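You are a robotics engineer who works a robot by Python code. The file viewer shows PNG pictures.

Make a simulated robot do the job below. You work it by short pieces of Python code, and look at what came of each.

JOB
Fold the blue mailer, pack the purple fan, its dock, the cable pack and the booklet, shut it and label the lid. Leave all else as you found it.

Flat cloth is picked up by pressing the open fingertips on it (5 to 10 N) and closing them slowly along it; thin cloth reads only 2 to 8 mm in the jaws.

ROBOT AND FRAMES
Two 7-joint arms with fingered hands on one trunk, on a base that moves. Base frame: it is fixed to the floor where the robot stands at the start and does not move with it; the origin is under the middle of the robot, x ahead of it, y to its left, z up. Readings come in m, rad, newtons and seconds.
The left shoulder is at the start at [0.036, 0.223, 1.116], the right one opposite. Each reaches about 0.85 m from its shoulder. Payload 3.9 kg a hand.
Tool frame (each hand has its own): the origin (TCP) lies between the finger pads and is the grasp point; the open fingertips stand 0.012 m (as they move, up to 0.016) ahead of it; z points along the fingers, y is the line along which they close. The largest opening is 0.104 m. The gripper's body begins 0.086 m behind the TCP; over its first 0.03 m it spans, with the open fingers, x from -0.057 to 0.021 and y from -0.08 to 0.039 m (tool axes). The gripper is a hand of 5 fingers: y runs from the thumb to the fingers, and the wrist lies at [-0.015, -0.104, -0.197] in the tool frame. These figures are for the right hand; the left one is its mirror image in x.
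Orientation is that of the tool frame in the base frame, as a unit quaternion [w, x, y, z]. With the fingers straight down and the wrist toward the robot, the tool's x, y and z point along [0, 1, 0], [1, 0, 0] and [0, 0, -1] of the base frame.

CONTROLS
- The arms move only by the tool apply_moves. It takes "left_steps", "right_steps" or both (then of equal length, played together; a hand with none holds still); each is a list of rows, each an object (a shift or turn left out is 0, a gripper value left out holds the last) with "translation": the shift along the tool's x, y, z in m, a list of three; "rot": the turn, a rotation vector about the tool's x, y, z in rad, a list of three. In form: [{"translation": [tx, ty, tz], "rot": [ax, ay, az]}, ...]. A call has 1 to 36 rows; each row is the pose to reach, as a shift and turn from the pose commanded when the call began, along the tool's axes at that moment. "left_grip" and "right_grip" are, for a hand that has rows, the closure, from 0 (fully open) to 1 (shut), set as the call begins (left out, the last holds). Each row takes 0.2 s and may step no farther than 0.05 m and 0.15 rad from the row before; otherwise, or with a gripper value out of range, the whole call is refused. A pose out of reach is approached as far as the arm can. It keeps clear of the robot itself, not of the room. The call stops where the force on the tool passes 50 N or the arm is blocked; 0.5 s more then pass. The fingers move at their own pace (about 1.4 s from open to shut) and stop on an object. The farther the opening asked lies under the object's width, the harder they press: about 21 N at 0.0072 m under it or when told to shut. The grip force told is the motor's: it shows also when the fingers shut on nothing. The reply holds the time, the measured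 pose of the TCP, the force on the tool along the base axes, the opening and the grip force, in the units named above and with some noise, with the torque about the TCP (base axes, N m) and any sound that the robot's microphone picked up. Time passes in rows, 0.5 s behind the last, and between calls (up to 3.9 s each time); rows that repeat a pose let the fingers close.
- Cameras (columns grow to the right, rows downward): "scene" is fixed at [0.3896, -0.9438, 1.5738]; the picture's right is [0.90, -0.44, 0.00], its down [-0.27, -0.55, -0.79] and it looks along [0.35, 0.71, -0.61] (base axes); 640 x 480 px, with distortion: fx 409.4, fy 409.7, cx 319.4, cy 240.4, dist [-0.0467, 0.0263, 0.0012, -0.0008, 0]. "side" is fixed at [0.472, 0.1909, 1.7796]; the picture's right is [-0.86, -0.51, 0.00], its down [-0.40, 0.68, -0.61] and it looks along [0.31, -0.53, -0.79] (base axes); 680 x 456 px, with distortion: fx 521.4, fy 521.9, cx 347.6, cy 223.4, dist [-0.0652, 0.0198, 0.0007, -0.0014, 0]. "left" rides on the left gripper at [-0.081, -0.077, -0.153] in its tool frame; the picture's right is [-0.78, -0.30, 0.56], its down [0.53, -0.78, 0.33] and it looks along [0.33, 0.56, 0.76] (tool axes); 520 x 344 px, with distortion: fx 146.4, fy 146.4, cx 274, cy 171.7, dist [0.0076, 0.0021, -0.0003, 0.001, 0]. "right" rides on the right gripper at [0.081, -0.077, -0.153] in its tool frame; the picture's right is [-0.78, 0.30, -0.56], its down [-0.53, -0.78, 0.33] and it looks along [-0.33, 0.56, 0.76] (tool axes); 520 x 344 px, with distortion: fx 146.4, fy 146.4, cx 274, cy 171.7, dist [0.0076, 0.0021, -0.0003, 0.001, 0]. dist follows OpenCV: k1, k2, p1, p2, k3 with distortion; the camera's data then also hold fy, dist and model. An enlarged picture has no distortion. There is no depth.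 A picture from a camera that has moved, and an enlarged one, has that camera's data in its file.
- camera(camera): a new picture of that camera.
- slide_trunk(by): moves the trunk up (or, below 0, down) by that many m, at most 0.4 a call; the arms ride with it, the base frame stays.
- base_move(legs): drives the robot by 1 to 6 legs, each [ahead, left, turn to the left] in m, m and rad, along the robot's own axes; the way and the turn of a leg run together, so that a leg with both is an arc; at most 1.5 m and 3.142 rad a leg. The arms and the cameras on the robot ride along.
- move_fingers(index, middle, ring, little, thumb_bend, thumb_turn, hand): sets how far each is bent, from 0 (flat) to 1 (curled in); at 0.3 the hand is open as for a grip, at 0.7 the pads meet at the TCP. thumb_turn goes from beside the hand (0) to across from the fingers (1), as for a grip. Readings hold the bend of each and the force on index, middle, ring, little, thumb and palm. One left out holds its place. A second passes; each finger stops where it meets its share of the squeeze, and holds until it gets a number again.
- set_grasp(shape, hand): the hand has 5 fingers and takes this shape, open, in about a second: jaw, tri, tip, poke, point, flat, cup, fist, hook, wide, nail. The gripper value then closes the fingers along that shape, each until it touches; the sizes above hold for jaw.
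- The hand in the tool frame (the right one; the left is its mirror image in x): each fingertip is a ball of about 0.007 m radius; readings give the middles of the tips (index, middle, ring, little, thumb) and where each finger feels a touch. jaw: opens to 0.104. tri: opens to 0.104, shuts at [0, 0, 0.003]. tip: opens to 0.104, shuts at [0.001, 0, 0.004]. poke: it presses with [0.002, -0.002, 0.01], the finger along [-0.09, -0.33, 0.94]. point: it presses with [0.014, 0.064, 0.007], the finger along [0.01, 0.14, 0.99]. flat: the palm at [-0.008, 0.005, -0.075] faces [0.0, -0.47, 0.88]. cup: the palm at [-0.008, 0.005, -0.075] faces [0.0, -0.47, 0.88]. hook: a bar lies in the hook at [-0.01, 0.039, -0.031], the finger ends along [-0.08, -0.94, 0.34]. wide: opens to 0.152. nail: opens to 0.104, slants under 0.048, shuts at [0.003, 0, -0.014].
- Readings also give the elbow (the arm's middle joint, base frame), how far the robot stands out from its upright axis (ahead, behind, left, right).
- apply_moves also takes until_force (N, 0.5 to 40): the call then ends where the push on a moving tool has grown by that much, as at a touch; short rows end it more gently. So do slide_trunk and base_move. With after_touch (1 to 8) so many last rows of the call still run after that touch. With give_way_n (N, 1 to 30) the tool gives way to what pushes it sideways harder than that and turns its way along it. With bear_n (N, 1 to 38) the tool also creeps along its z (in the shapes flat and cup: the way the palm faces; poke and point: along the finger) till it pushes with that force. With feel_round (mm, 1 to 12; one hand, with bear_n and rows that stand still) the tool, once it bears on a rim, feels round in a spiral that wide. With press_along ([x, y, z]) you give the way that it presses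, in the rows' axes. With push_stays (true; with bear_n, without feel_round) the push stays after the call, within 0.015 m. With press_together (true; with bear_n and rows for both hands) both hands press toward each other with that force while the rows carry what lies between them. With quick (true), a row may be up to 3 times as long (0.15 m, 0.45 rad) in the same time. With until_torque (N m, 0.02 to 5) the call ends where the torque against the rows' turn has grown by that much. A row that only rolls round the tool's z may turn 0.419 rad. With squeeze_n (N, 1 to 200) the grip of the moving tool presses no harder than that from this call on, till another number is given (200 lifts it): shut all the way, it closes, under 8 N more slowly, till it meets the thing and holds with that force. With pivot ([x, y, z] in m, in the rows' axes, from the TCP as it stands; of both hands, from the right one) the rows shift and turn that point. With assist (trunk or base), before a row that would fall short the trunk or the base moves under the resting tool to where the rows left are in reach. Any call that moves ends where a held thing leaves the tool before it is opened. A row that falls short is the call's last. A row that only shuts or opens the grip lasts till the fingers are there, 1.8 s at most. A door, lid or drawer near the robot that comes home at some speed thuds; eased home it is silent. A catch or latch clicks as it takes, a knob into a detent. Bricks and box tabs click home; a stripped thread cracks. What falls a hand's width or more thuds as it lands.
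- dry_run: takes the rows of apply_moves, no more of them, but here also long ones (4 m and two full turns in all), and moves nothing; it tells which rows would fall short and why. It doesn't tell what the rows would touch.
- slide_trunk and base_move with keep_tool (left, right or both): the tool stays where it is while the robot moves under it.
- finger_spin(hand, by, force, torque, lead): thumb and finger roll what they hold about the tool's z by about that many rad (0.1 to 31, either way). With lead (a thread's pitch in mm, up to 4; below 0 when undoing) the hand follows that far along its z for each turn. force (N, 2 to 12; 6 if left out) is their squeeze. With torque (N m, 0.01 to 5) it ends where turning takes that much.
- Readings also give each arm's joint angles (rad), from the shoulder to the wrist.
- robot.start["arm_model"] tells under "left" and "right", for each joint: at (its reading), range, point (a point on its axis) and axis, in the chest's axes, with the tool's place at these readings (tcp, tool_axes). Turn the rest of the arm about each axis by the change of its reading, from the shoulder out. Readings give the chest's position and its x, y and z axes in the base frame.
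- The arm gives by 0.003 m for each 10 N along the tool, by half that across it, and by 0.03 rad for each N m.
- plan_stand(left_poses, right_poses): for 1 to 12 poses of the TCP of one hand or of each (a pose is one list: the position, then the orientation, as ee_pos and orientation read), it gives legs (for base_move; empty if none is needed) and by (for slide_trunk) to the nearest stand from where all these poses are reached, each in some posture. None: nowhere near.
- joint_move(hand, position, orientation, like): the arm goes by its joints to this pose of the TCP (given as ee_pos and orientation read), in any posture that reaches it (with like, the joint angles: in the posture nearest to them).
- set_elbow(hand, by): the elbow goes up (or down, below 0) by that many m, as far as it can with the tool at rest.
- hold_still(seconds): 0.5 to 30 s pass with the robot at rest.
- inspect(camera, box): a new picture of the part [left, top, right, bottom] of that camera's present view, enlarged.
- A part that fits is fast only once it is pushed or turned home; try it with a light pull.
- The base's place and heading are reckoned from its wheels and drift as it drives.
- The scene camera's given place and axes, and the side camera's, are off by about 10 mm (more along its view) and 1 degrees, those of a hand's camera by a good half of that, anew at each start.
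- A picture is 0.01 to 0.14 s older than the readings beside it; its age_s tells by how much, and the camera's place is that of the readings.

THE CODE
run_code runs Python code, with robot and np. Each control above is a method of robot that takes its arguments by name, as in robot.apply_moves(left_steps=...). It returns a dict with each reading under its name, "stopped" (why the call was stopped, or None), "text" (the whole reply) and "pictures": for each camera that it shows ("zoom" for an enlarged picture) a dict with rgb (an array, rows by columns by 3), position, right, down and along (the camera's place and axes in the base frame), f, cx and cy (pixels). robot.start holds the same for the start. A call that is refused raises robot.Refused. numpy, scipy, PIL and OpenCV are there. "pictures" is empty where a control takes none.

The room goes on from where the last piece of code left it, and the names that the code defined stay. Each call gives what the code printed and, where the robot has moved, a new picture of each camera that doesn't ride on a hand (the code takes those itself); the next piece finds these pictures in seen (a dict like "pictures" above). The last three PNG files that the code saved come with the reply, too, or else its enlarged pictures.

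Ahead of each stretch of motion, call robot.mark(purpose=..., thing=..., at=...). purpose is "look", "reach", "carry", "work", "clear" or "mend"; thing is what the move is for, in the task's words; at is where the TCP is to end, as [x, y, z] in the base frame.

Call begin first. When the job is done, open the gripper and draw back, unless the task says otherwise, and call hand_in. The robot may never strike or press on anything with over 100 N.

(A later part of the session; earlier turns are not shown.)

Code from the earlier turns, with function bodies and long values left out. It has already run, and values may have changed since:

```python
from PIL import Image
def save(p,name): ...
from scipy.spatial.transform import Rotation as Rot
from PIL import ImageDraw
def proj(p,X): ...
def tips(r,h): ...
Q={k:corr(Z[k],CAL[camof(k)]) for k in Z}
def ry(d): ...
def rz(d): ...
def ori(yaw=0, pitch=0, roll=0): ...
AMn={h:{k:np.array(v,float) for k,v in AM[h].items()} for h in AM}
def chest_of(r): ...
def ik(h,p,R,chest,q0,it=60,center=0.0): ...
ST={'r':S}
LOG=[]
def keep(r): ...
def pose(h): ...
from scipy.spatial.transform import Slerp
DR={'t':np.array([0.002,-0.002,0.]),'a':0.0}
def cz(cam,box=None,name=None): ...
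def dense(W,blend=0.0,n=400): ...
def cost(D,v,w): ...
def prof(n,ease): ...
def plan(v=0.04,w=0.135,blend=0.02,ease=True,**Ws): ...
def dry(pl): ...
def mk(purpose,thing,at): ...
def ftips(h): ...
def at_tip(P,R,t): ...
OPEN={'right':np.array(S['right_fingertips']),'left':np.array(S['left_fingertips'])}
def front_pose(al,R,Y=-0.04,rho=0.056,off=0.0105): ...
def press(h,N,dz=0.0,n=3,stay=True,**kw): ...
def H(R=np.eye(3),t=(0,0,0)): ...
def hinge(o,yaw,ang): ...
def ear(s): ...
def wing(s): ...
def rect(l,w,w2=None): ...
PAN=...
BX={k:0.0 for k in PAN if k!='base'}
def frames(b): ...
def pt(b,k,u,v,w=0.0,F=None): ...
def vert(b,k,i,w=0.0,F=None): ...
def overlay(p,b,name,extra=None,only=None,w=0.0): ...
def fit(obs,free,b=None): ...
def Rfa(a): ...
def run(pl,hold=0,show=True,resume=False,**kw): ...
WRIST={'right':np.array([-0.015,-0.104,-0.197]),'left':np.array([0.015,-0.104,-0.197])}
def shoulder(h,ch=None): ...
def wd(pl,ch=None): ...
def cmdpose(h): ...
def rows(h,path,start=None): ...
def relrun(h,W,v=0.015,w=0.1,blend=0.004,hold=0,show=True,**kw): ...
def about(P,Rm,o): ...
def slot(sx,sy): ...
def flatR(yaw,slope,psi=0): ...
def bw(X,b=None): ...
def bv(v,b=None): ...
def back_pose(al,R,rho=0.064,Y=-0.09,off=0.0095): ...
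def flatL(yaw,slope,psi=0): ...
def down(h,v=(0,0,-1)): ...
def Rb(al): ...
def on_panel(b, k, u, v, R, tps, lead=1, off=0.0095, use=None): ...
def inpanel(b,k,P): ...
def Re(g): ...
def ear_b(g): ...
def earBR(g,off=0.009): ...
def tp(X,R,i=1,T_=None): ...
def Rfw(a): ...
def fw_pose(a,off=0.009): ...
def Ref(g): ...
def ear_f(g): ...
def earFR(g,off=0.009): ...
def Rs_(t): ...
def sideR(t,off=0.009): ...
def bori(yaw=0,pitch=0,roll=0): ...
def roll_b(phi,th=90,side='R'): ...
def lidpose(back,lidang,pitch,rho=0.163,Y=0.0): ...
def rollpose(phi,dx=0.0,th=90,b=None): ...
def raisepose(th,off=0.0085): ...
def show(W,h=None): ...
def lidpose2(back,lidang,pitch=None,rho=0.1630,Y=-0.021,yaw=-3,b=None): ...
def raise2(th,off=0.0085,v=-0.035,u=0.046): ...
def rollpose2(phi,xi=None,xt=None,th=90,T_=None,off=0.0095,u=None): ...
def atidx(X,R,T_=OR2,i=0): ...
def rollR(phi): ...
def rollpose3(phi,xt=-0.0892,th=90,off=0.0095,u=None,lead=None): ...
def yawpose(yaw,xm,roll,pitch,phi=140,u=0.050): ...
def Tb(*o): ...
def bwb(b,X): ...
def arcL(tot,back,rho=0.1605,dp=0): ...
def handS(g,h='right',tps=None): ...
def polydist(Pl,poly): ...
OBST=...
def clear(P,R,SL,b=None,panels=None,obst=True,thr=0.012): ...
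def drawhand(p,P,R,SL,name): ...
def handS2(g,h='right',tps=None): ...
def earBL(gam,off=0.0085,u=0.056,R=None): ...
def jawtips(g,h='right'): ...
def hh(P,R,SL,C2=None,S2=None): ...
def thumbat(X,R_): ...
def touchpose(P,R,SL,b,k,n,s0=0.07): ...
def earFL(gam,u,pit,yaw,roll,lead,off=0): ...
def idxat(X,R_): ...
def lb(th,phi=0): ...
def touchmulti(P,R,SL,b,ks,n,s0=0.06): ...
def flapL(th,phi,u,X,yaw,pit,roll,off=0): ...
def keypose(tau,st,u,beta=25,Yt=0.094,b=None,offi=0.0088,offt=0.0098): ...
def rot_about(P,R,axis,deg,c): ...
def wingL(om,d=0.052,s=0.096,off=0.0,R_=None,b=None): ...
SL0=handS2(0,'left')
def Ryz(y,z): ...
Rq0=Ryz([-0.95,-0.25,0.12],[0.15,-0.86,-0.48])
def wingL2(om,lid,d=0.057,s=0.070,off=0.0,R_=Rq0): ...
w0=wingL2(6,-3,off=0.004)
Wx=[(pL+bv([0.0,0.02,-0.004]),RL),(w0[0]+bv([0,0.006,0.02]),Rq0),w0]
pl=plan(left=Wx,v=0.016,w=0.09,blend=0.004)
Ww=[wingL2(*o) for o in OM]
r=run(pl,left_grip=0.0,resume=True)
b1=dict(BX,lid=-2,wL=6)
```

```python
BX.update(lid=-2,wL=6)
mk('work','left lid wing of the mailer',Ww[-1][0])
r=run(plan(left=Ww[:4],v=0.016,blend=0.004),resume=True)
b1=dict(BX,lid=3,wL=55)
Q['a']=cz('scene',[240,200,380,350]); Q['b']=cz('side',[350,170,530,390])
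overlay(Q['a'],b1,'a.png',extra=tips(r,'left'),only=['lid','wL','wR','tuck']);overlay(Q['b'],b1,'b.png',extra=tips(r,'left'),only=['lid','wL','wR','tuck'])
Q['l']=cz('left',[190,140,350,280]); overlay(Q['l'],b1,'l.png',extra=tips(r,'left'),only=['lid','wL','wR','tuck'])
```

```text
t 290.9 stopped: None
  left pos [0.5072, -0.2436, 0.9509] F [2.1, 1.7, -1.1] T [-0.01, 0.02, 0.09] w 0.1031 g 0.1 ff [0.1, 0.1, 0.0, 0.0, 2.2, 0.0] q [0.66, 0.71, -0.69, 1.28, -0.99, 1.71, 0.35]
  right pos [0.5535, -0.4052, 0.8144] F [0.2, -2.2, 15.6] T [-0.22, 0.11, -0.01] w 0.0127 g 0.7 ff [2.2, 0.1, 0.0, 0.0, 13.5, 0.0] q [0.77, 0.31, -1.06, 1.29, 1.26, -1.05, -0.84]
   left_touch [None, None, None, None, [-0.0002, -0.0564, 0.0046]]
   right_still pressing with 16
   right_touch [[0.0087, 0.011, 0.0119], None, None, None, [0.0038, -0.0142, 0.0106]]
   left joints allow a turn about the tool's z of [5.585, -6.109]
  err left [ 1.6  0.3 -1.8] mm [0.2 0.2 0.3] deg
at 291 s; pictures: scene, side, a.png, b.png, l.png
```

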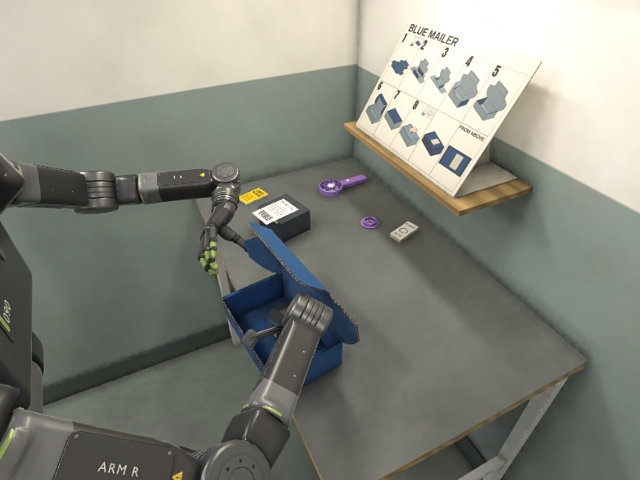

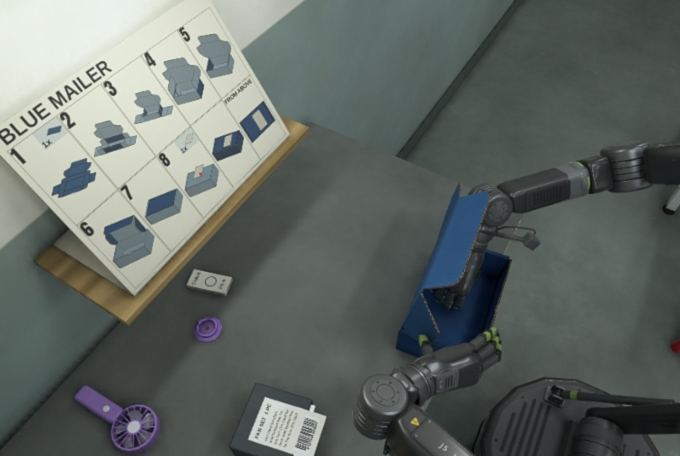

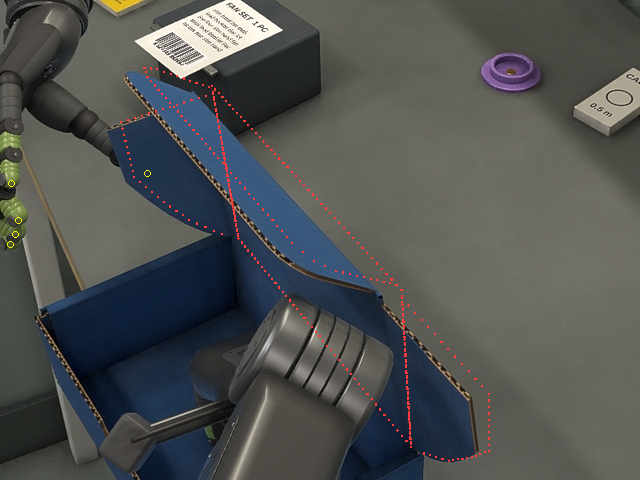

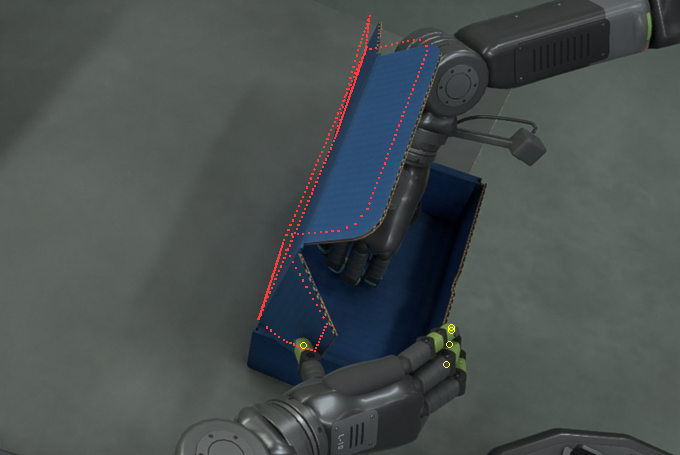

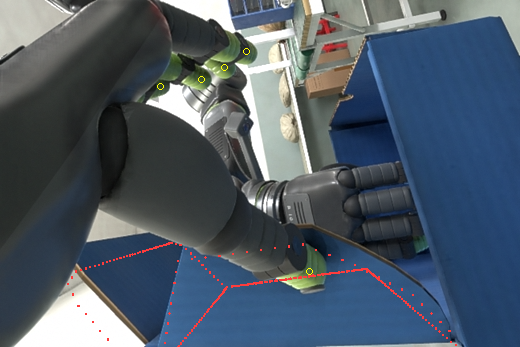

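```python
for k in ['lid','wL','wR','tuck','back','front']: print(k,PAN[k][0],np.round(PAN[k][1],4),PAN[k][2],np.round(PAN[k][3],4).tolist())
b1=fit([('a','wL',(0.069,-0.119),108,129),('b','wL',(0.069,-0.119),335,333),('a','wR',(0.069,0.119),469,397),('a','wR',(0.069,0.066),476,452),('b','wL',(0,-0.143),299,252)],['lid','wL','wR'],dict(BX,lid=8,wL=55))
overlay(Q['a'],b1,'a.png',extra=tips(r,'left'),only=['lid','wL','wR','tuck']);overlay(Q['b'],b1,'b.png',extra=tips(r,'left'),only=['lid','wL','wR','tuck'])
overlay(Q['l'],b1,'l.png',extra=tips(r,'left'),only=['lid','wL','wR','tuck'])
print(inpanel(b1,'wL',tips(r,'left')[4]))
```

```text
lid back [0.078 0.   ] 0 [[0.0, 0.1155], [0.15, 0.1155], [0.15, -0.1155], [0.0, -0.1155]]
wL lid [0.     0.1155] 90 [[0.0, -0.003], [0.012, -0.005], [0.035, -0.021], [0.055, -0.045], [0.069, -0.066], [0.069, -0.119], [0.0, -0.143]]
wR lid [ 0.     -0.1155] -90 [[0.0, 0.003], [0.012, 0.005], [0.035, 0.021], [0.055, 0.045], [0.069, 0.066], [0.069, 0.119], [0.0, 0.143]]
tuck lid [0.15 0.  ] 0 [[0.0, 0.1105], [0.052, 0.1105], [0.066, 0.105], [0.072, 0.09], [0.072, -0.09], [0.066, -0.105], [0.052, -0.1105], [0.0, -0.1105]]
back base [0.0775 0.    ] 0 [[0.0, 0.123], [0.078, 0.123], [0.078, -0.123], [0.0, -0.123]]
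front base [-0.0775  0.    ] 180 [[0.0, 0.123], [0.077, 0.123], [0.077, -0.123], [0.0, -0.123]]
{'lid': 8.7, 'wL': 51.5, 'wR': -9.4} res mm [ 0.7  1.5 -0.3  1.6  2.1  3.4  2.6  1.8 -0.1 -0.8]
[[ 0.0548 -0.0691 -0.0054]]
at 291 s; pictures: a.png, b.png, l.png
```

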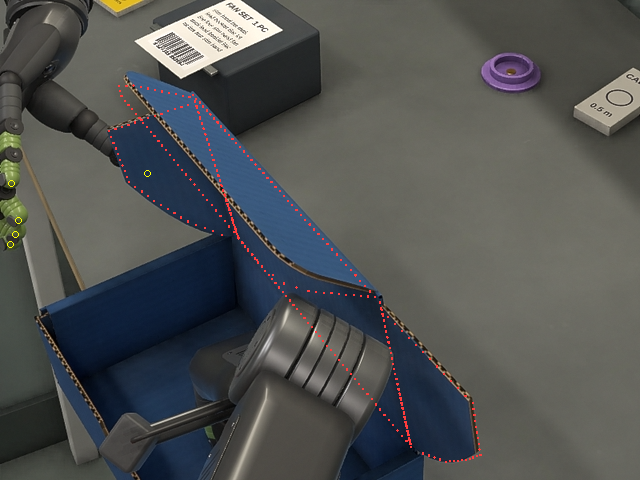

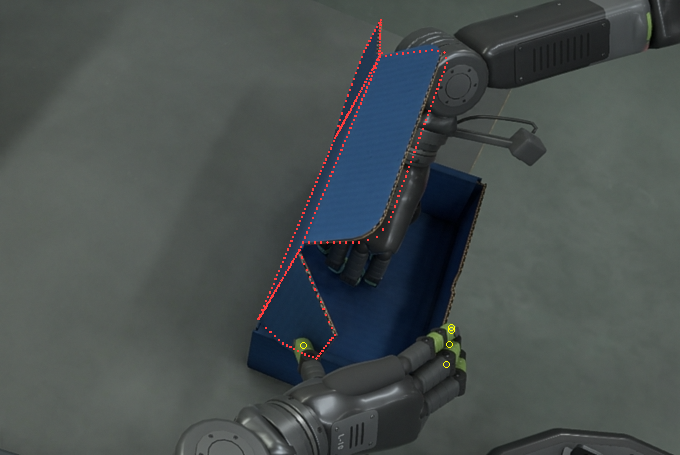

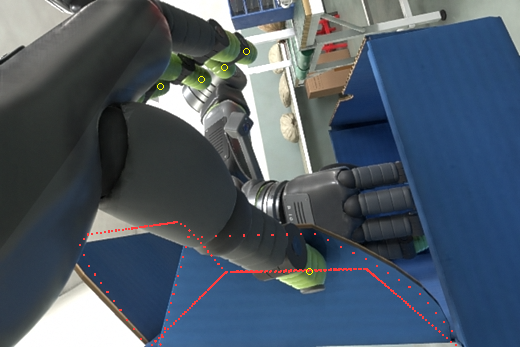

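```python
W2=[wingL2(om,ld,d=0.056,s=0.069,off=-0.003) for om,ld in [(66,7),(80,5),(92,3),(101,2)]]
for (P,R),o in zip(W2,Ww[3:]+Ww[-1:]): print(np.round(P,4),np.round(o[0],4),clear(P,R,SL0,dict(BX,lid=4),panels=['lid','tuck','oL','sL','front','back']),hh(P,R,SL0))
r=run(plan(left=W2,v=0.016,blend=0.004),resume=True)
b1=dict(BX,lid=4,wL=98)
Q['a']=cz('scene',[240,200,380,350]); Q['b']=cz('side',[350,170,530,390])
overlay(Q['a'],b1,'a.png',extra=tips(r,'left'),only=['lid','wL','wR','tuck']);overlay(Q['b'],b1,'b.png',extra=tips(r,'left'),only=['lid','wL','wR','tuck'])
Q['l']=cz('left',[190,140,350,280]); overlay(Q['l'],b1,'l.png',extra=tips(r,'left'),only=['lid','wL','wR','tuck'])
```

```text
[ 0.5017 -0.2524  0.9502] [ 0.5056 -0.2439  0.9527] [] ('thumb', 'palm', 127)
[ 0.4998 -0.2652  0.9516] [ 0.5023 -0.2618  0.9557] [] ('thumb', 'palm', 115)
[ 0.5012 -0.2767  0.9536] [ 0.5048 -0.2804  0.9586] [] ('thumb', 'palm', 105)
[ 0.5033 -0.2854  0.9546] [ 0.5048 -0.2804  0.9586] [] ('thumb', 'palm', 98)
t 292.4 stopped: None
  left pos [0.5015, -0.2849, 0.9545] F [0.3, 2.2, 0.1] T [-0.02, 0.01, 0.08] w 0.1011 g 0.1 ff [0.0, 0.0, 0.0, 0.1, 1.7, 0.1] q [0.64, 0.66, -0.68, 1.37, -1.02, 1.64, 0.42]
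  right pos [0.5534, -0.4052, 0.8144] F [-0.4, -2.3, 15.2] T [-0.18, 0.1, 0.05] w 0.0127 g 1.2 ff [2.4, 0.1, 0.1, 0.1, 12.7, 0.1] q [0.77, 0.31, -1.06, 1.29, 1.26, -1.05, -0.84]
   left_touch [None, None, None, None, [0.0045, -0.0579, 0.008]]
   right_still pressing with 16
   right_touch [[0.0091, 0.0111, 0.0103], None, None, None, [0.0045, -0.014, 0.0108]]
   left joints allow a turn about the tool's z of [5.585, -5.236]
  err left [-1.8  0.5 -0.1] mm [-0.  -0.4 -0.1] deg
at 292 s; pictures: scene, side, a.png, b.png, l.png
```

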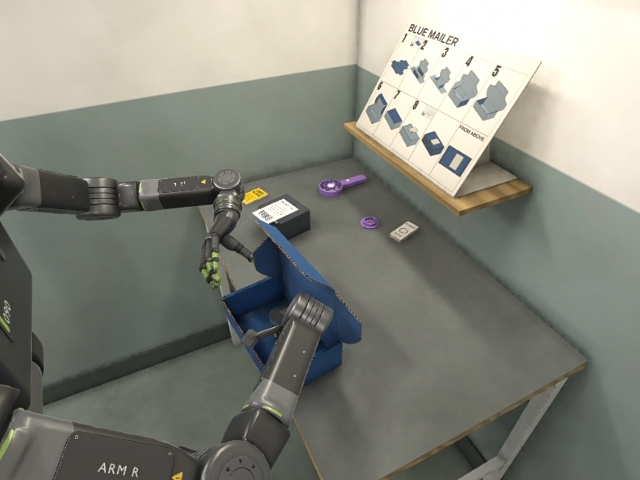

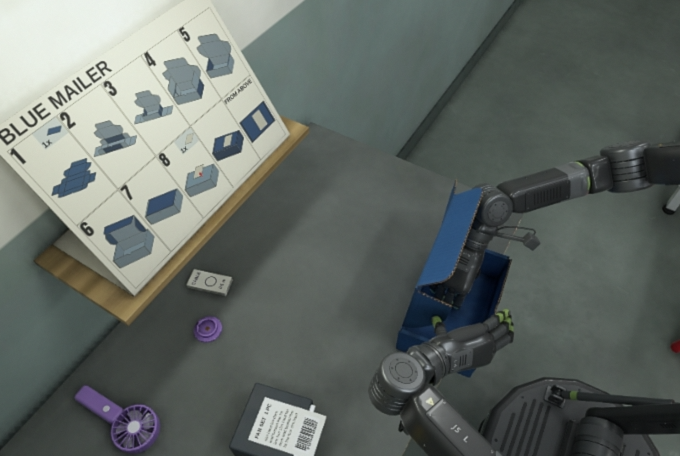

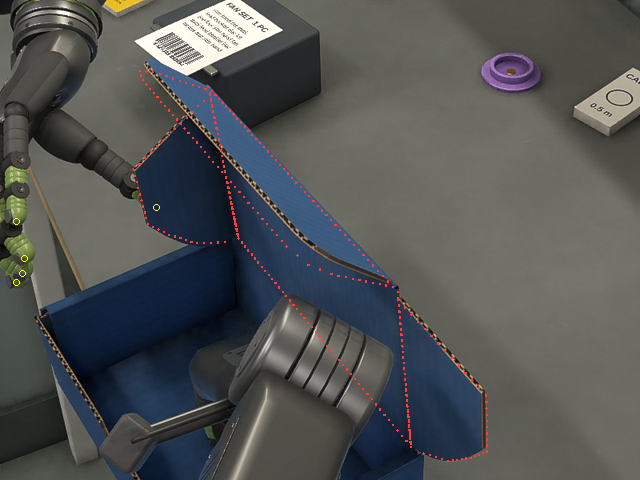

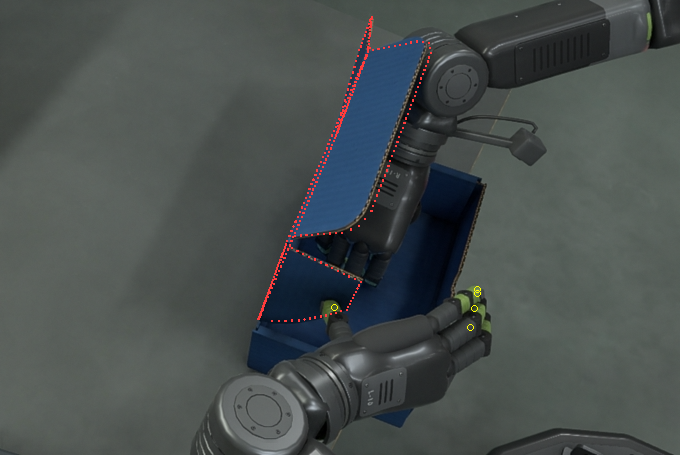

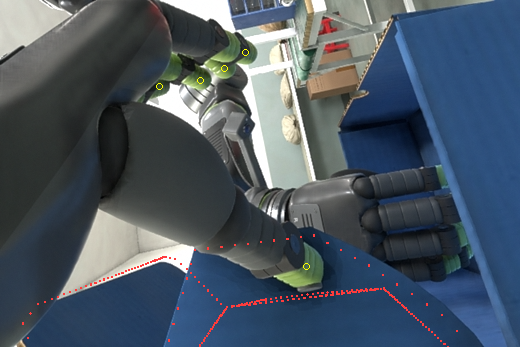

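```python
print(OBST,DR,OPEN)
print(np.round(Rq0,3))
b1=fit([('a','wL',(0.069,-0.119),133,169),('b','wL',(0.069,-0.119),362,282),('a','wR',(0.069,0.119),484,391),('a','wR',(0.069,0.066),486,450),('b','wL',(0,-0.143),290,246),('a','tuck',(0.072,0.09),147,64),('b','tuck',(0.072,-0.09),423,48)],['lid','wL','wR','tuck'],dict(BX,lid=4,wL=98))
```

```text
{'disp': ([0.726, 0.024, 0.835], 14, [0.054, 0.058, 0.038]), 'label': ([0.696, 0.016, 0.876], 14, [0.057, 0.038, 0.001]), 'table': ([0.825, -0.2, 0.785], 0, [0.316, 0.53, 0.0145]), 'shelf': ([1.045, -0.198, 1.077], 0, [0.105, 0.248, 0.012]), 'board': ([1.06, -0.198, 1.21], 0, [0.09, 0.24, 0.13]), 'wallx': ([1.25, 0, 1], 0, [0.1, 2, 1]), 'wally': ([0.5, 0.45, 1], 0, [2, 0.1, 1])} {'t': array([ 0.002, -0.002,  0.   ]), 'a': 0.0} {'right': array([[ 0.0058,  0.058 ,  0.0026],
       [-0.0112,  0.0593,  0.0043],
       [-0.0278,  0.0591,  0.0003],
       [-0.0425,  0.0568, -0.019 ],
       [-0.0007, -0.0589,  0.0019]]), 'left': array([[-0.0061,  0.0591,  0.0025],
       [ 0.0116,  0.0588,  0.004 ],
       [ 0.0283,  0.0604, -0.0004],
       [ 0.043 ,  0.0566, -0.0187],
       [-0.0005, -0.0589,  0.0024]])}
[[ 0.275 -0.929  0.247]
 [-0.416 -0.346 -0.841]
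 [ 0.867  0.129 -0.482]]
{'lid': 4.6, 'wL': 98.4, 'wR': -10.0, 'tuck': 37.0} res mm [-0.4  1.7  0.   0.6  1.2  2.4  1.2  0.4 -2.1 -0.1  2.   1.8  2.6 -2.6]
at 292 s; pictures: none, as the robot has not moved
```

```python
BX.update(lid=3,wL=46,wR=-10,tuck=37)
SRp=handS2(0.88,'right')
print(sorted(set(SRp[1])))
for g in (0.88,0.6):
  SRp=handS2(g,'right')
  for yaw in (0,20):
    for pitch in (15,25,35,45):
        R=bori(yaw,pitch);P=bw([0.04,0.005,0.020])
        P,_=touchpose(P,R,SRp,BX,'back',bv([-1,0,0]),s0=0.03) if False else (P,R)
        # slide +X until first contact with back wall or lid
        for s in np.arange(-0.03,0.08,0.0005):
            Pp=P+bv([s,0,0]);c=clear(Pp,R,SRp,BX,['back','lid'],False,thr=0.0016)
            if c: break
        C=Pp+SRp[0][:,:3]@R.T;Cb=(C-bw([0,0,0]))@rz(BX['yaw']);i=(Cb[:,0]+SRp[0][:,3]).argmax()
        print(g,yaw,pitch,'X',round(0.04+s,4),c,'contact',Cb[i].round(3),clear(Pp,R,SRp,BX,None,True,thr=0.02))
```

```text
[np.str_('cam'), np.str_('f0'), np.str_('f1'), np.str_('f2'), np.str_('f3'), np.str_('palm'), np.str_('thumb'), np.str_('wrist')]
0.88 0 15 X 0.037 [('back', 'f1', 1)] contact [ 0.064 -0.005  0.063] [('base', 'thumb', 4), ('back', 'f1', 1), ('lid', 'f2', 7), ('table', 'thumb', 8)]
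0.88 0 25 X 0.0445 [('back', 'f1', 1)] contact [ 0.066 -0.006  0.043] [('base', 'thumb', 2), ('front', 'wrist', 16), ('back', 'f1', 1), ('lid', 'f1', 5), ('table', 'thumb', 5)]
0.88 0 35 X 0.0485 [('back', 'f1', 1)] contact [ 0.065 -0.006  0.046] [('base', 'thumb', 0), ('front', 'wrist', -7), ('back', 'f1', 1), ('lid', 'f1', 8), ('table', 'thumb', 4)]
0.88 0 45 X 0.0535 [('back', 'f1', 1)] contact [ 0.066 -0.006  0.049] [('base', 'thumb', -2), ('front', 'wrist', -31), ('back', 'f1', 1), ('lid', 'f1', 11), ('table', 'thumb', 2)]
0.88 20 15 X 0.0315 [('back', 'f2', 1)] contact [ 0.064 -0.013  0.068] [('base', 'thumb', 4), ('back', 'f2', 1), ('lid', 'f3', 2), ('table', 'thumb', 8)]
0.88 20 25 X 0.038 [('back', 'f2', 1)] contact [ 0.065 -0.014  0.047] [('base', 'thumb', 2), ('front', 'wrist', 18), ('back', 'f2', 1), ('lid', 'f2', 4), ('table', 'thumb', 5)]
0.88 20 35 X 0.043 [('back', 'f2', 1)] contact [ 0.066 -0.016  0.05 ] [('base', 'thumb', 0), ('front', 'wrist', -5), ('back', 'f2', 1), ('lid', 'f2', 7), ('table', 'thumb', 4)]
0.88 20 45 X 0.048 [('back', 'f2', 1)] contact [ 0.066 -0.018  0.052] [('base', 'thumb', -2), ('front', 'wrist', -27), ('back', 'f2', 1), ('lid', 'f2', 11), ('sR', 'wrist', 20), ('iR', 'wrist', 20), ('table', 'thumb', 2)]
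0.6 0 15 X 0.0315 [('back', 'f1', 2)] contact [ 0.065 -0.006  0.043] [('base', 'thumb', 0), ('back', 'f1', 2), ('lid', 'f1', 6), ('table', 'thumb', 4)]
0.6 0 25 X 0.036 [('back', 'f1', 1)] contact [ 0.065 -0.006  0.049] [('base', 'thumb', -5), ('front', 'wrist', 13), ('back', 'f1', 1), ('lid', 'f1', 8), ('table', 'thumb', -1)]
0.6 0 35 X 0.0415 [('back', 'f1', 1)] contact [ 0.067 -0.006  0.032] [('base', 'thumb', -9), ('front', 'wrist', -8), ('back', 'f1', 1), ('lid', 'f1', 11), ('table', 'thumb', -5)]
0.6 0 45 X 0.044 [('back', 'f1', 2)] contact [ 0.067 -0.006  0.036] [('base', 'thumb', -7), ('front', 'wrist', -27), ('back', 'f1', 2), ('lid', 'f1', 14), ('table', 'thumb', -8)]
0.6 20 15 X 0.0255 [('back', 'f3', 1)] contact [ 0.065 -0.027  0.061] [('base', 'thumb', 0), ('back', 'f3', 1), ('lid', 'f3', 4), ('table', 'thumb', 4)]
0.6 20 25 X 0.0305 [('back', 'f2', 1)] contact [ 0.065 -0.012  0.053] [('base', 'thumb', -5), ('front', 'wrist', 15), ('back', 'f2', 1), ('lid', 'f3', 7), ('table', 'thumb', -1)]
0.6 20 35 X 0.035 [('back', 'f2', 2)] contact [ 0.067 -0.013  0.036] [('base', 'thumb', -9), ('front', 'wrist', -7), ('back', 'f2', 2), ('lid', 'f3', 9), ('table', 'thumb', -5)]
0.6 20 45 X 0.038 [('back', 'f2', 1)] contact [ 0.067 -0.014  0.04 ] [('base', 'thumb', -7), ('front', 'wrist', -31), ('back', 'f2', 1), ('lid', 'f3', 13), ('table', 'thumb', -8)]
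at 292 s; pictures: none, as the robot has not moved
```

```python
print([k for k in ST['r'].keys()])
last=None
for l in LOG:
    c=chest_of(l);
    key=(round(c[0][2],2))
    if key!=last:
        print(l['t'],np.round(c[0],3),np.round(c[1][:,0],3),np.round(c[1][:,2],3),[l[k] for k in l if 'base' in k or 'trunk' in k]);last=key
print(AMn['left']['range'],AMn['left']['point'])
print(ST['r']['text'])
```

```text
['stopped', 'text', 't', 'left_ee_pos', 'left_orientation', 'left_force', 'left_ft_torque', 'left_gripper_width', 'left_grasp_force', 'left_shape', 'left_bend', 'left_finger forces', 'left_fingertips', 'left_touch', 'left_joint angles', 'left_elbow', 'right_ee_pos', 'right_orientation', 'right_force', 'right_still pressing with', 'right_ft_torque', 'right_gripper_width', 'right_grasp_force', 'right_shape', 'right_bend', 'right_finger forces', 'right_fingertips', 'right_touch', 'right_joint angles', 'right_elbow', "left joints allow a turn about the tool's z of", 'trunk travel left (down, up)', 'robot x, y, heading', 'stands out', 'chest position', 'chest axes', 'pictures']
3.3 [ 0.07  -0.409  1.12 ] [ 0.996  0.008 -0.09 ] [ 0.09  -0.002  0.996] [[-0.235, 0.157]]
109.8 [ 0.048 -0.443  1.262] [ 0.976  0.218 -0.002] [ 0.002 -0.001  1.   ] [[-0.375, 0.016]]
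[[-1.1519  2.9671]
 [-0.4014  2.5656]
 [-2.5656  2.5656]
 [ 0.0349  2.5133]
 [-2.8623  2.8623]
 [-2.0071  2.0071]
 [-3.002   3.002 ]] [[ 0.0392  0.1563  0.0002]
 [ 0.0392  0.2258  0.    ]
 [ 0.1232  0.2089 -0.0481]
 [ 0.3243  0.1557 -0.1468]
 [ 0.3587  0.0866 -0.0851]
 [ 0.3947 -0.0502  0.0641]
 [ 0.4316 -0.0504  0.0233]]
t: 292.4
left_ee_pos: [0.5015, -0.2849, 0.9545]
left_orientation: [0.333, 0.723, -0.465, 0.386]
left_force: [0.3, 2.2, 0.1]
left_ft_torque: [-0.02, 0.01, 0.08]
left_gripper_width: 0.1011
left_grasp_force: 0.1
left_shape: jaw
left_bend: [0.31, 0.3, 0.3, 0.31, 0.32, 0.98]
left_finger forces: [0.0, 0.0, 0.0, 0.1, 1.7, 0.1]
left_fingertips: [[-0.0068, 0.0573, 0.002], [0.0114, 0.0588, 0.0037], [0.0279, 0.0593, 0.0006], [0.0432, 0.0567, -0.0192], [-0.0003, -0.0579, 0.0022]]
left_touch: [-, -, -, -, [0.0045, -0.0579, 0.008]]
left_joint angles: [0.639, 0.663, -0.682, 1.37, -1.023, 1.641, 0.417]
left_elbow: [0.2609, -0.0083, 1.0567]
right_ee_pos: [0.5534, -0.4052, 0.8144]
right_orientation: [0.0, 0.01, 1.0, -0.002]
right_force: [-0.4, -2.3, 15.2]
right_still pressing with: 16
right_ft_torque: [-0.18, 0.1, 0.05]
right_gripper_width: 0.0127
right_grasp_force: 1.2
right_shape: jaw
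right_bend: [0.68, 0.66, 0.65, 0.65, 0.65, 1.0]
right_finger forces: [2.4, 0.1, 0.1, 0.1, 12.7, 0.1]
right_fingertips: [[0.0064, 0.011, 0.0028], [-0.0112, 0.0128, 0.0033], [-0.0288, 0.0142, -0.0006], [-0.0421, 0.0157, -0.0119], [0.0002, -0.0113, 0.0017]]
right_touch: [[0.0091, 0.0111, 0.0103], -, -, -, [0.0045, -0.014, 0.0108]]
right_joint angles: [0.773, 0.312, -1.061, 1.288, 1.264, -1.054, -0.841]
right_elbow: [0.3578, -0.7267, 1.041]
left joints allow a turn about the tool's z of: [5.585, -5.236]
trunk travel left (down, up): [-0.375, 0.016]
robot x, y, heading: [0.1005, -0.4349, 0.051]
stands out: [0.522, 0.315, 0.494, 0.386]
chest position: [0.071, -0.4319, 1.261]
chest axes: [[0.9987, 0.05, -0.0017], [-0.05, 0.9988, -0.0008], [0.0016, 0.0009, 1.0]]
at 292 s; pictures: none, as the robot has not moved
```

```python
p=cz('side',None);im=Image.fromarray(p['rgb'].astype(np.uint8)).resize((1360,912),Image.LANCZOS);d=ImageDraw.Draw(im)
th=np.linspace(0,2*np.pi,80)
for z,rr,c in((0.2,0.315,(255,255,0)),(0.8,0.2,(255,0,0))):
    for u,v in proj(p,np.c_[0.1+rr*np.cos(th),-0.435+rr*np.sin(th),th*0+z]): d.ellipse([2*u-1,2*v-1,2*u+1,2*v+1],fill=c)
im.save('a.png')
p=cz('right',None);save(p,'r.png')
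p=cz('left',None);Image.fromarray(p['rgb'].astype(np.uint8)).resize((1040,688),Image.LANCZOS).save('l.png')
print(robot.start['text'][:1500] if 'text' in robot.start else robot.start.keys())
```

```text
t: 0.0
left_ee_pos: [0.5011, -0.0694, 0.949]
left_orientation: [-0.001, 0.708, 0.706, 0.0]
left_force: [-0.5, 0.5, 0.3]
left_ft_torque: [0.0, 0.01, -0.01]
left_gripper_width: 0.1035
left_grasp_force: 0.0
left_shape: jaw
left_bend: [0.3, 0.3, 0.3, 0.3, 0.3, 0.97]
left_finger forces: [0.1, 0.1, 0.0, 0.1, 0.1, 0.1]
left_fingertips: [[-0.0061, 0.0591, 0.0025], [0.0116, 0.0588, 0.004], [0.0283, 0.0604, -0.0004], [0.043, 0.0566, -0.0187], [-0.0005, -0.0589, 0.0024]]
left_joint angles: [1.049, -0.171, -0.77, 1.662, 0.11, -2.002, 0.827]
left_elbow: [0.3056, 0.1577, 0.9443]
right_ee_pos: [0.3893, -0.4318, 0.9259]
right_orientation: [-0.001, 0.707, 0.707, 0.0]
right_force: [0.3, 0.1, -0.6]
right_ft_torque: [0.0, 0.04, 0.01]
right_gripper_width: 0.1038
right_grasp_force: 0.0
right_shape: jaw
right_bend: [0.3, 0.3, 0.3, 0.3, 0.3, 0.97]
right_finger forces: [0.0, 0.1, 0.0, 0.0, 0.0, 0.0]
right_fingertips: [[0.0058, 0.058, 0.0026], [-0.0112, 0.0593, 0.0043], [-0.0278, 0.0591, 0.0003], [-0.0425, 0.0568, -0.019], [-0.0007, -0.0589, 0.0019]]
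right_joint angles: [0.194, 2.143, -0.492, 2.161, 1.429, -0.407, 0.698]
right_elbow: [0.0335, -0.5063, 1.2905]
trunk travel left (down, up): [-0.235, 0.157]
robot x, y, heading: [0.0009, -0.0009, -0.001]
stands out: [0.577, 0.401, 0.284, 0.58]
chest position: [-0.0031, -0.0014, 1.1185]
chest axes: [[0.996, 0.0002, -0.0899], [0.0, 1.0, 0.0024], [0.0899, -0.0024, 0.9959]]
at 292 s; pictures: a.png, r.png, l.png
```

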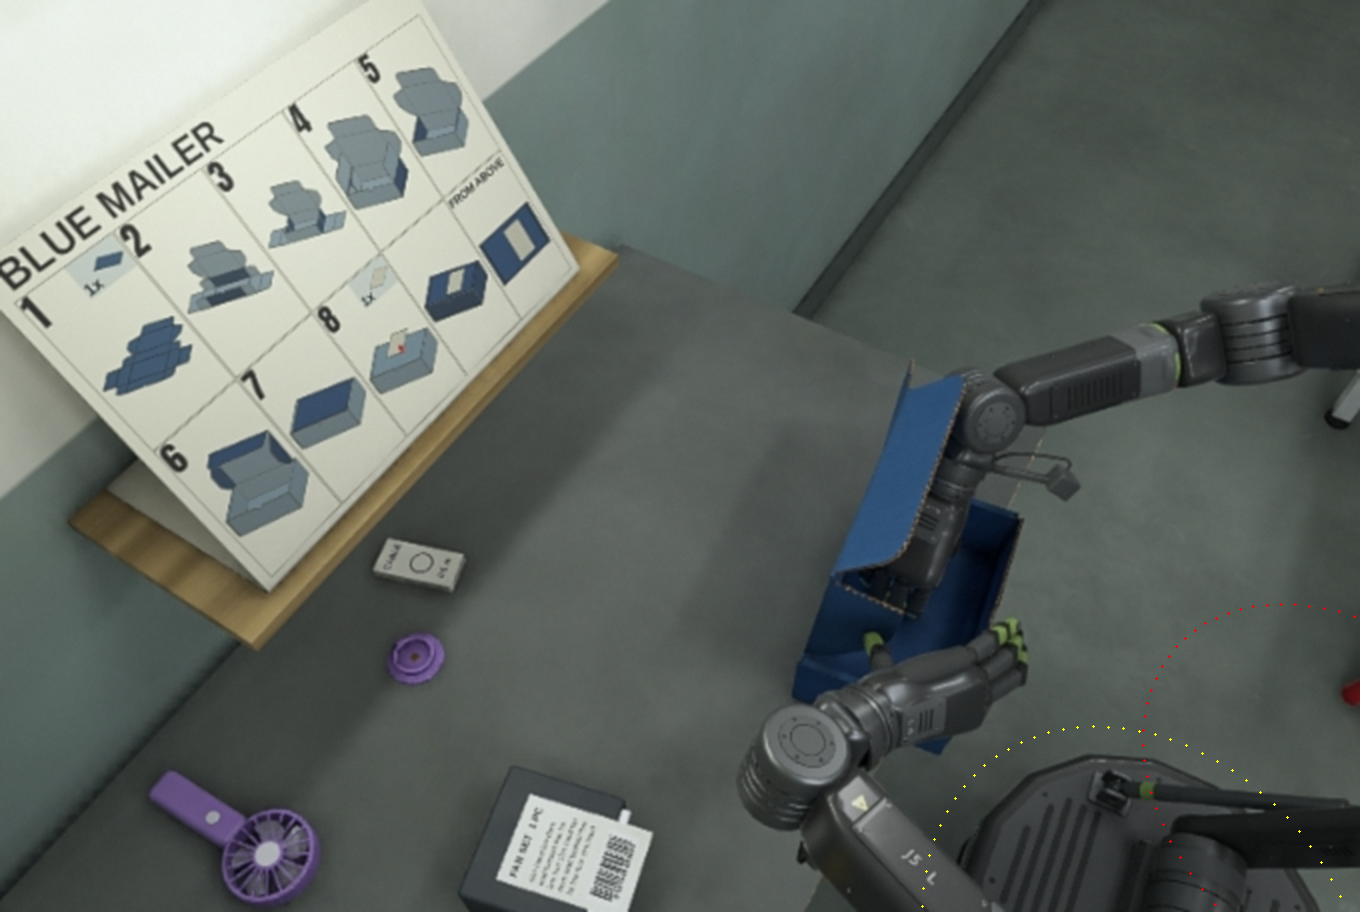

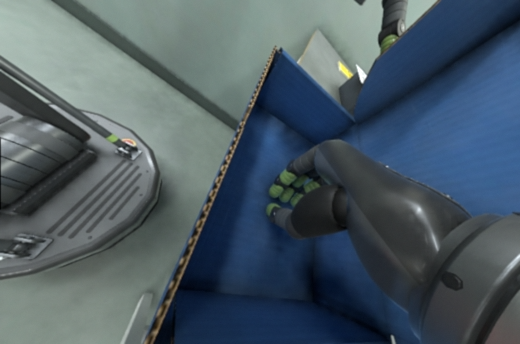

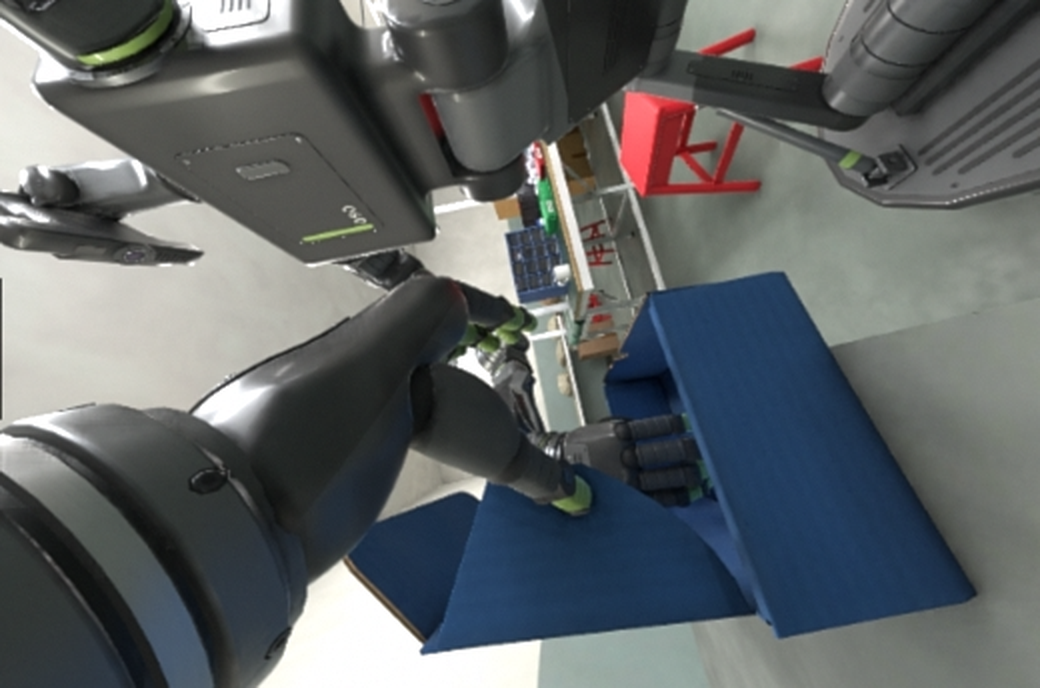

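```python
def chest_at(x,y,th,L):
    # L: trunk level above the start (0..0.14; below 0 extrapolated)
    f=L/0.14;bow=np.degrees(0.09)*(1-f)
    return np.array([x,y,0])+rz(th)@np.array([-0.003-0.027*f,0,1.119+0.142*f]),rz(th)@ry(bow)
print(chest_at(0,0,0,0)[1].T.round(3))
BF=dict(BX,x=0.665,y=-0.385,yaw=0,lid=2)
def ikbest(h,P,R,ch,seeds,center=0.6):
    lo,hi=AMn[h]['range'].T;best=None
    for s in seeds:
        q,e=ik(h,P,R,ch,s,it=70,center=center);m=np.minimum(q-lo,hi-q).min()
        sc=(-e*100 if e>0.002 else m)
        if best is None or sc>best[0]: best=(sc,q)
    return best
qL=np.array(ST['r']['left_joint angles'])
def packposes(B,rf=20,psi=-12):
    return {'fanP':([1.012,0.152,0.812],ori(-87.6,0,rf)),'fanB':(bw([0.015,0.008,0.013],B),ori(psi,0,rf)),
    'dockP':([0.971,-0.0795,0.815],ori(-10,0,0)),'dockB':(bw([-0.028,0.06,0.016],B),ori(-40,0,0)),
    'cabP':([1.038,-0.168,0.812],ori(17,10,0)),'cabB':(bw([0.0,-0.052,0.037],B),ori(-40,10,0)),
    'bookP':([0.691,0.231,0.812],ori(15.5,0,0)),'bookB':(bw([0.0,-0.04,0.048],B),ori(-40,0,0))}
import itertools,time
t0=time.time()
for x,y,th,L in [(0.22,-0.14,-35,0.0),(0.26,-0.14,-30,0.0),(0.26,-0.10,-35,0.0),(0.26,-0.14,-30,0.07),(0.30,-0.14,-25,0.07),(0.30,-0.14,-25,0.14),(0.30,-0.16,0,0)]:
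    ch=chest_at(x,y,th,L);out=[]
    for k,(P,R) in packposes(BF).items():
        sc,q=ikbest('left',np.array(P),R,ch,[qL]);out.append('%s %.2f/%.2f'%(k,sc,np.linalg.norm(P+R@WRIST['left']-shoulder('left',ch))))
    print((x,y,th,L),' '.join(out))
print(time.time()-t0)
```

```text
[[ 0.996  0.    -0.09 ]
 [ 0.     1.     0.   ]
 [ 0.09   0.     0.996]]
(0.22, -0.14, -35, 0.0) fanP 0.25/0.63 fanB 0.43/0.48 dockP 0.71/0.51 dockB 0.40/0.34 cabP 0.57/0.58 cabB 0.59/0.42 bookP 0.24/0.30 bookB 0.63/0.43
(0.26, -0.14, -30, 0.0) fanP 0.70/0.60 fanB 0.31/0.49 dockP 0.92/0.49 dockB 0.39/0.34 cabP 0.54/0.56 cabB 0.54/0.42 bookP 0.15/0.28 bookB -13.89/0.43
(0.26, -0.1, -35, 0.0) fanP 0.91/0.58 fanB 0.35/0.51 dockP 0.60/0.48 dockB 0.45/0.36 cabP 0.55/0.56 cabB 0.54/0.44 bookP 0.06/0.25 bookB 0.60/0.45
(0.26, -0.14, -30, 0.07) fanP 0.31/0.63 fanB 0.28/0.52 dockP 1.05/0.52 dockB 0.54/0.38 cabP 0.54/0.60 cabB 0.60/0.46 bookP 0.03/0.32 bookB -12.78/0.46
(0.3, -0.14, -25, 0.07) fanP 0.69/0.60 fanB 0.10/0.52 dockP 0.98/0.50 dockB -11.33/0.38 cabP 0.50/0.58 cabB 0.48/0.46 bookP 0.00/0.30 bookB -13.80/0.46
(0.3, -0.14, -25, 0.14) fanP -0.62/0.64 fanB 0.23/0.56 dockP 1.13/0.54 dockB 0.66/0.43 cabP 0.42/0.62 cabB 0.44/0.50 bookP -3.00/0.35 bookB -14.59/0.50
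(0.3, -0.16, 0, 0) fanP -3.01/0.66 fanB -28.66/0.54 dockP -5.82/0.56 dockB -10.06/0.40 cabP -0.41/0.64 cabB -11.87/0.48 bookP 0.27/0.31 bookB -12.47/0.49
4.220357418060303
at 292 s; pictures: none, as the robot has not moved
```

```python
PL,RL=pose('left');PR,RR=pose('right')
def slerpR(A,B,f): return Slerp([0,1],Rot.from_matrix([A,B]))(f).as_matrix()
RLr=ori(-50,0,15)
WL1=[(PL+[-0.004,0.05,0.0],RL),(PL+[-0.012,0.11,0.012],RL)]
WL2=[(np.array([0.485,-0.12,1.03]),slerpR(RL,RLr,0.45)),(np.array([0.49,-0.085,1.085]),RLr)]
SRp=handS2(0.88,'right')
WR1=[(bw([-0.008,-0.024,0.026]),bori(78,2)),(bw([-0.006,-0.005,0.028]),bori(40,10)),(bw([0.012,0.018,0.029]),bori(-2,19)),(bw([0.030,0.022,0.029]),bori(-4,20))]
pl1=plan(left=WL1,v=0.03,blend=0.01);dry(pl1)
for P,R in WL1+WL2: print('L',np.round(P,3),clear(P,R,SL0,BX,thr=0.02))
pl=plan(left=WL1+WL2,right=WR1,v=0.04,w=0.135,blend=0.01);dry(pl);wd(pl)
for P,R in pl['right']: print('R',np.round(P,3),clear(P,R,SRp,BX,thr=0.012))
```

```text
6 rows: every row is in reach
left fingertips at the last pose, as now bent (base frame): [[0.437, -0.195, 0.967], [0.44, -0.203, 0.982], [0.444, -0.207, 0.998], [0.445, -0.196, 1.02], [0.545, -0.157, 0.958]]
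L [ 0.497 -0.235  0.954] [('wL', 'thumb', -4)]
L [ 0.489 -0.175  0.966] []
L [ 0.485 -0.12   1.03 ] []
L [ 0.49  -0.085  1.085] []
19 rows: every row is in reach
left fingertips at the last pose, as now bent (base frame): [[0.525, -0.132, 1.08], [0.539, -0.122, 1.084], [0.551, -0.113, 1.092], [0.557, -0.105, 1.114], [0.455, -0.04, 1.083]]
right fingertips at the last pose, as now bent (base frame): [[0.592, -0.351, 0.832], [0.595, -0.368, 0.832], [0.596, -0.385, 0.836], [0.594, -0.399, 0.848], [0.571, -0.358, 0.825]]
left wrist dist [0.52 0.52 0.53 0.53 0.51 0.5  0.48 0.46 0.45 0.43 0.42 0.4  0.39 0.37 0.36 0.35 0.35 0.35 0.34]
right wrist dist [0.52 0.51 0.5  0.49 0.49 0.48 0.47 0.46 0.46 0.46 0.45 0.45 0.45 0.46 0.46 0.46 0.47 0.48 0.49]
R [ 0.552 -0.404  0.82 ] [('base', 'thumb', 6), ('table', 'thumb', 9)]
R [ 0.55  -0.403  0.827] []
R [ 0.55  -0.4    0.828] []
R [ 0.55  -0.398  0.828] []
R [ 0.55  -0.395  0.829] []
R [ 0.55  -0.393  0.829] []
R [ 0.55  -0.39   0.829] []
R [ 0.55  -0.388  0.829] []
R [ 0.55  -0.385  0.83 ] []
R [ 0.551 -0.382  0.83 ] []
R [ 0.553 -0.379  0.83 ] []
R [ 0.555 -0.376  0.83 ] []
R [ 0.557 -0.373  0.83 ] []
R [ 0.558 -0.371  0.83 ] []
R [ 0.56  -0.368  0.83 ] []
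R [ 0.562 -0.365  0.831] []
R [ 0.564 -0.362  0.831] [('base', 'thumb', 12)]
R [ 0.572 -0.357  0.831] [('base', 'thumb', 12)]
R [ 0.583 -0.353  0.831] [('base', 'thumb', 12)]
at 292 s; pictures: scene, side
```

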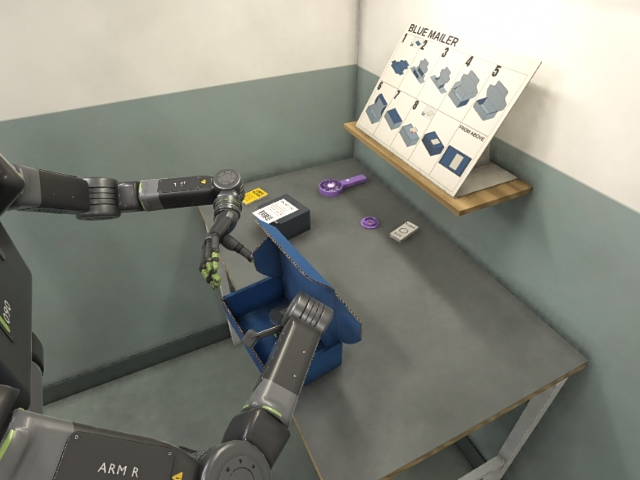

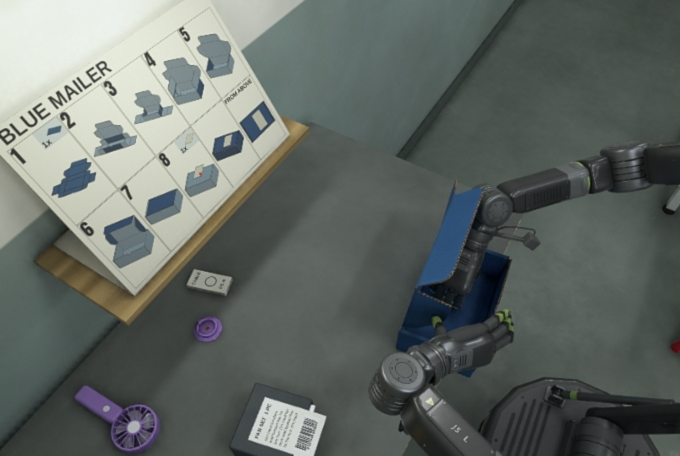

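```python
mk('clear','left lid wing of the mailer',WL2[-1][0])
r=run(plan(left=WL1+WL2,v=0.035,w=0.135,blend=0.015),resume=True)
Q['a']=cz('scene',[200,180,410,400]); Q['b']=cz('side',[330,150,590,456])
overlay(Q['a'],BX,'a.png');overlay(Q['b'],BX,'b.png')
```

```text
t 297.3 stopped: None
  left pos [0.4909, -0.0839, 1.0848] F [-0.8, -0.5, 0.0] T [-0.01, 0.0, -0.03] w 0.101 g 0.0 ff [0.0, 0.0, 0.0, 0.0, 0.0, 0.0] q [0.64, 1.4, -0.48, 2.1, -1.63, 1.1, 2.75]
  right pos [0.5531, -0.405, 0.8145] F [0.3, -1.2, 16.3] T [-0.17, 0.08, 0.01] w 0.0124 g 0.2 ff [4.4, 0.1, 0.1, 0.0, 11.7, 0.0] q [0.77, 0.31, -1.06, 1.29, 1.26, -1.05, -0.84]
   right_still pressing with 16
   right_touch [[0.0089, 0.0107, 0.0109], None, None, None, [0.0034, -0.0154, 0.0123]]
   left joints allow a turn about the tool's z of [5.934, -0.175]
  err left [ 0.9  1.1 -0.2] mm [-0.1  0.4 -0.1] deg
at 297 s; pictures: scene, side, a.png, b.png
```

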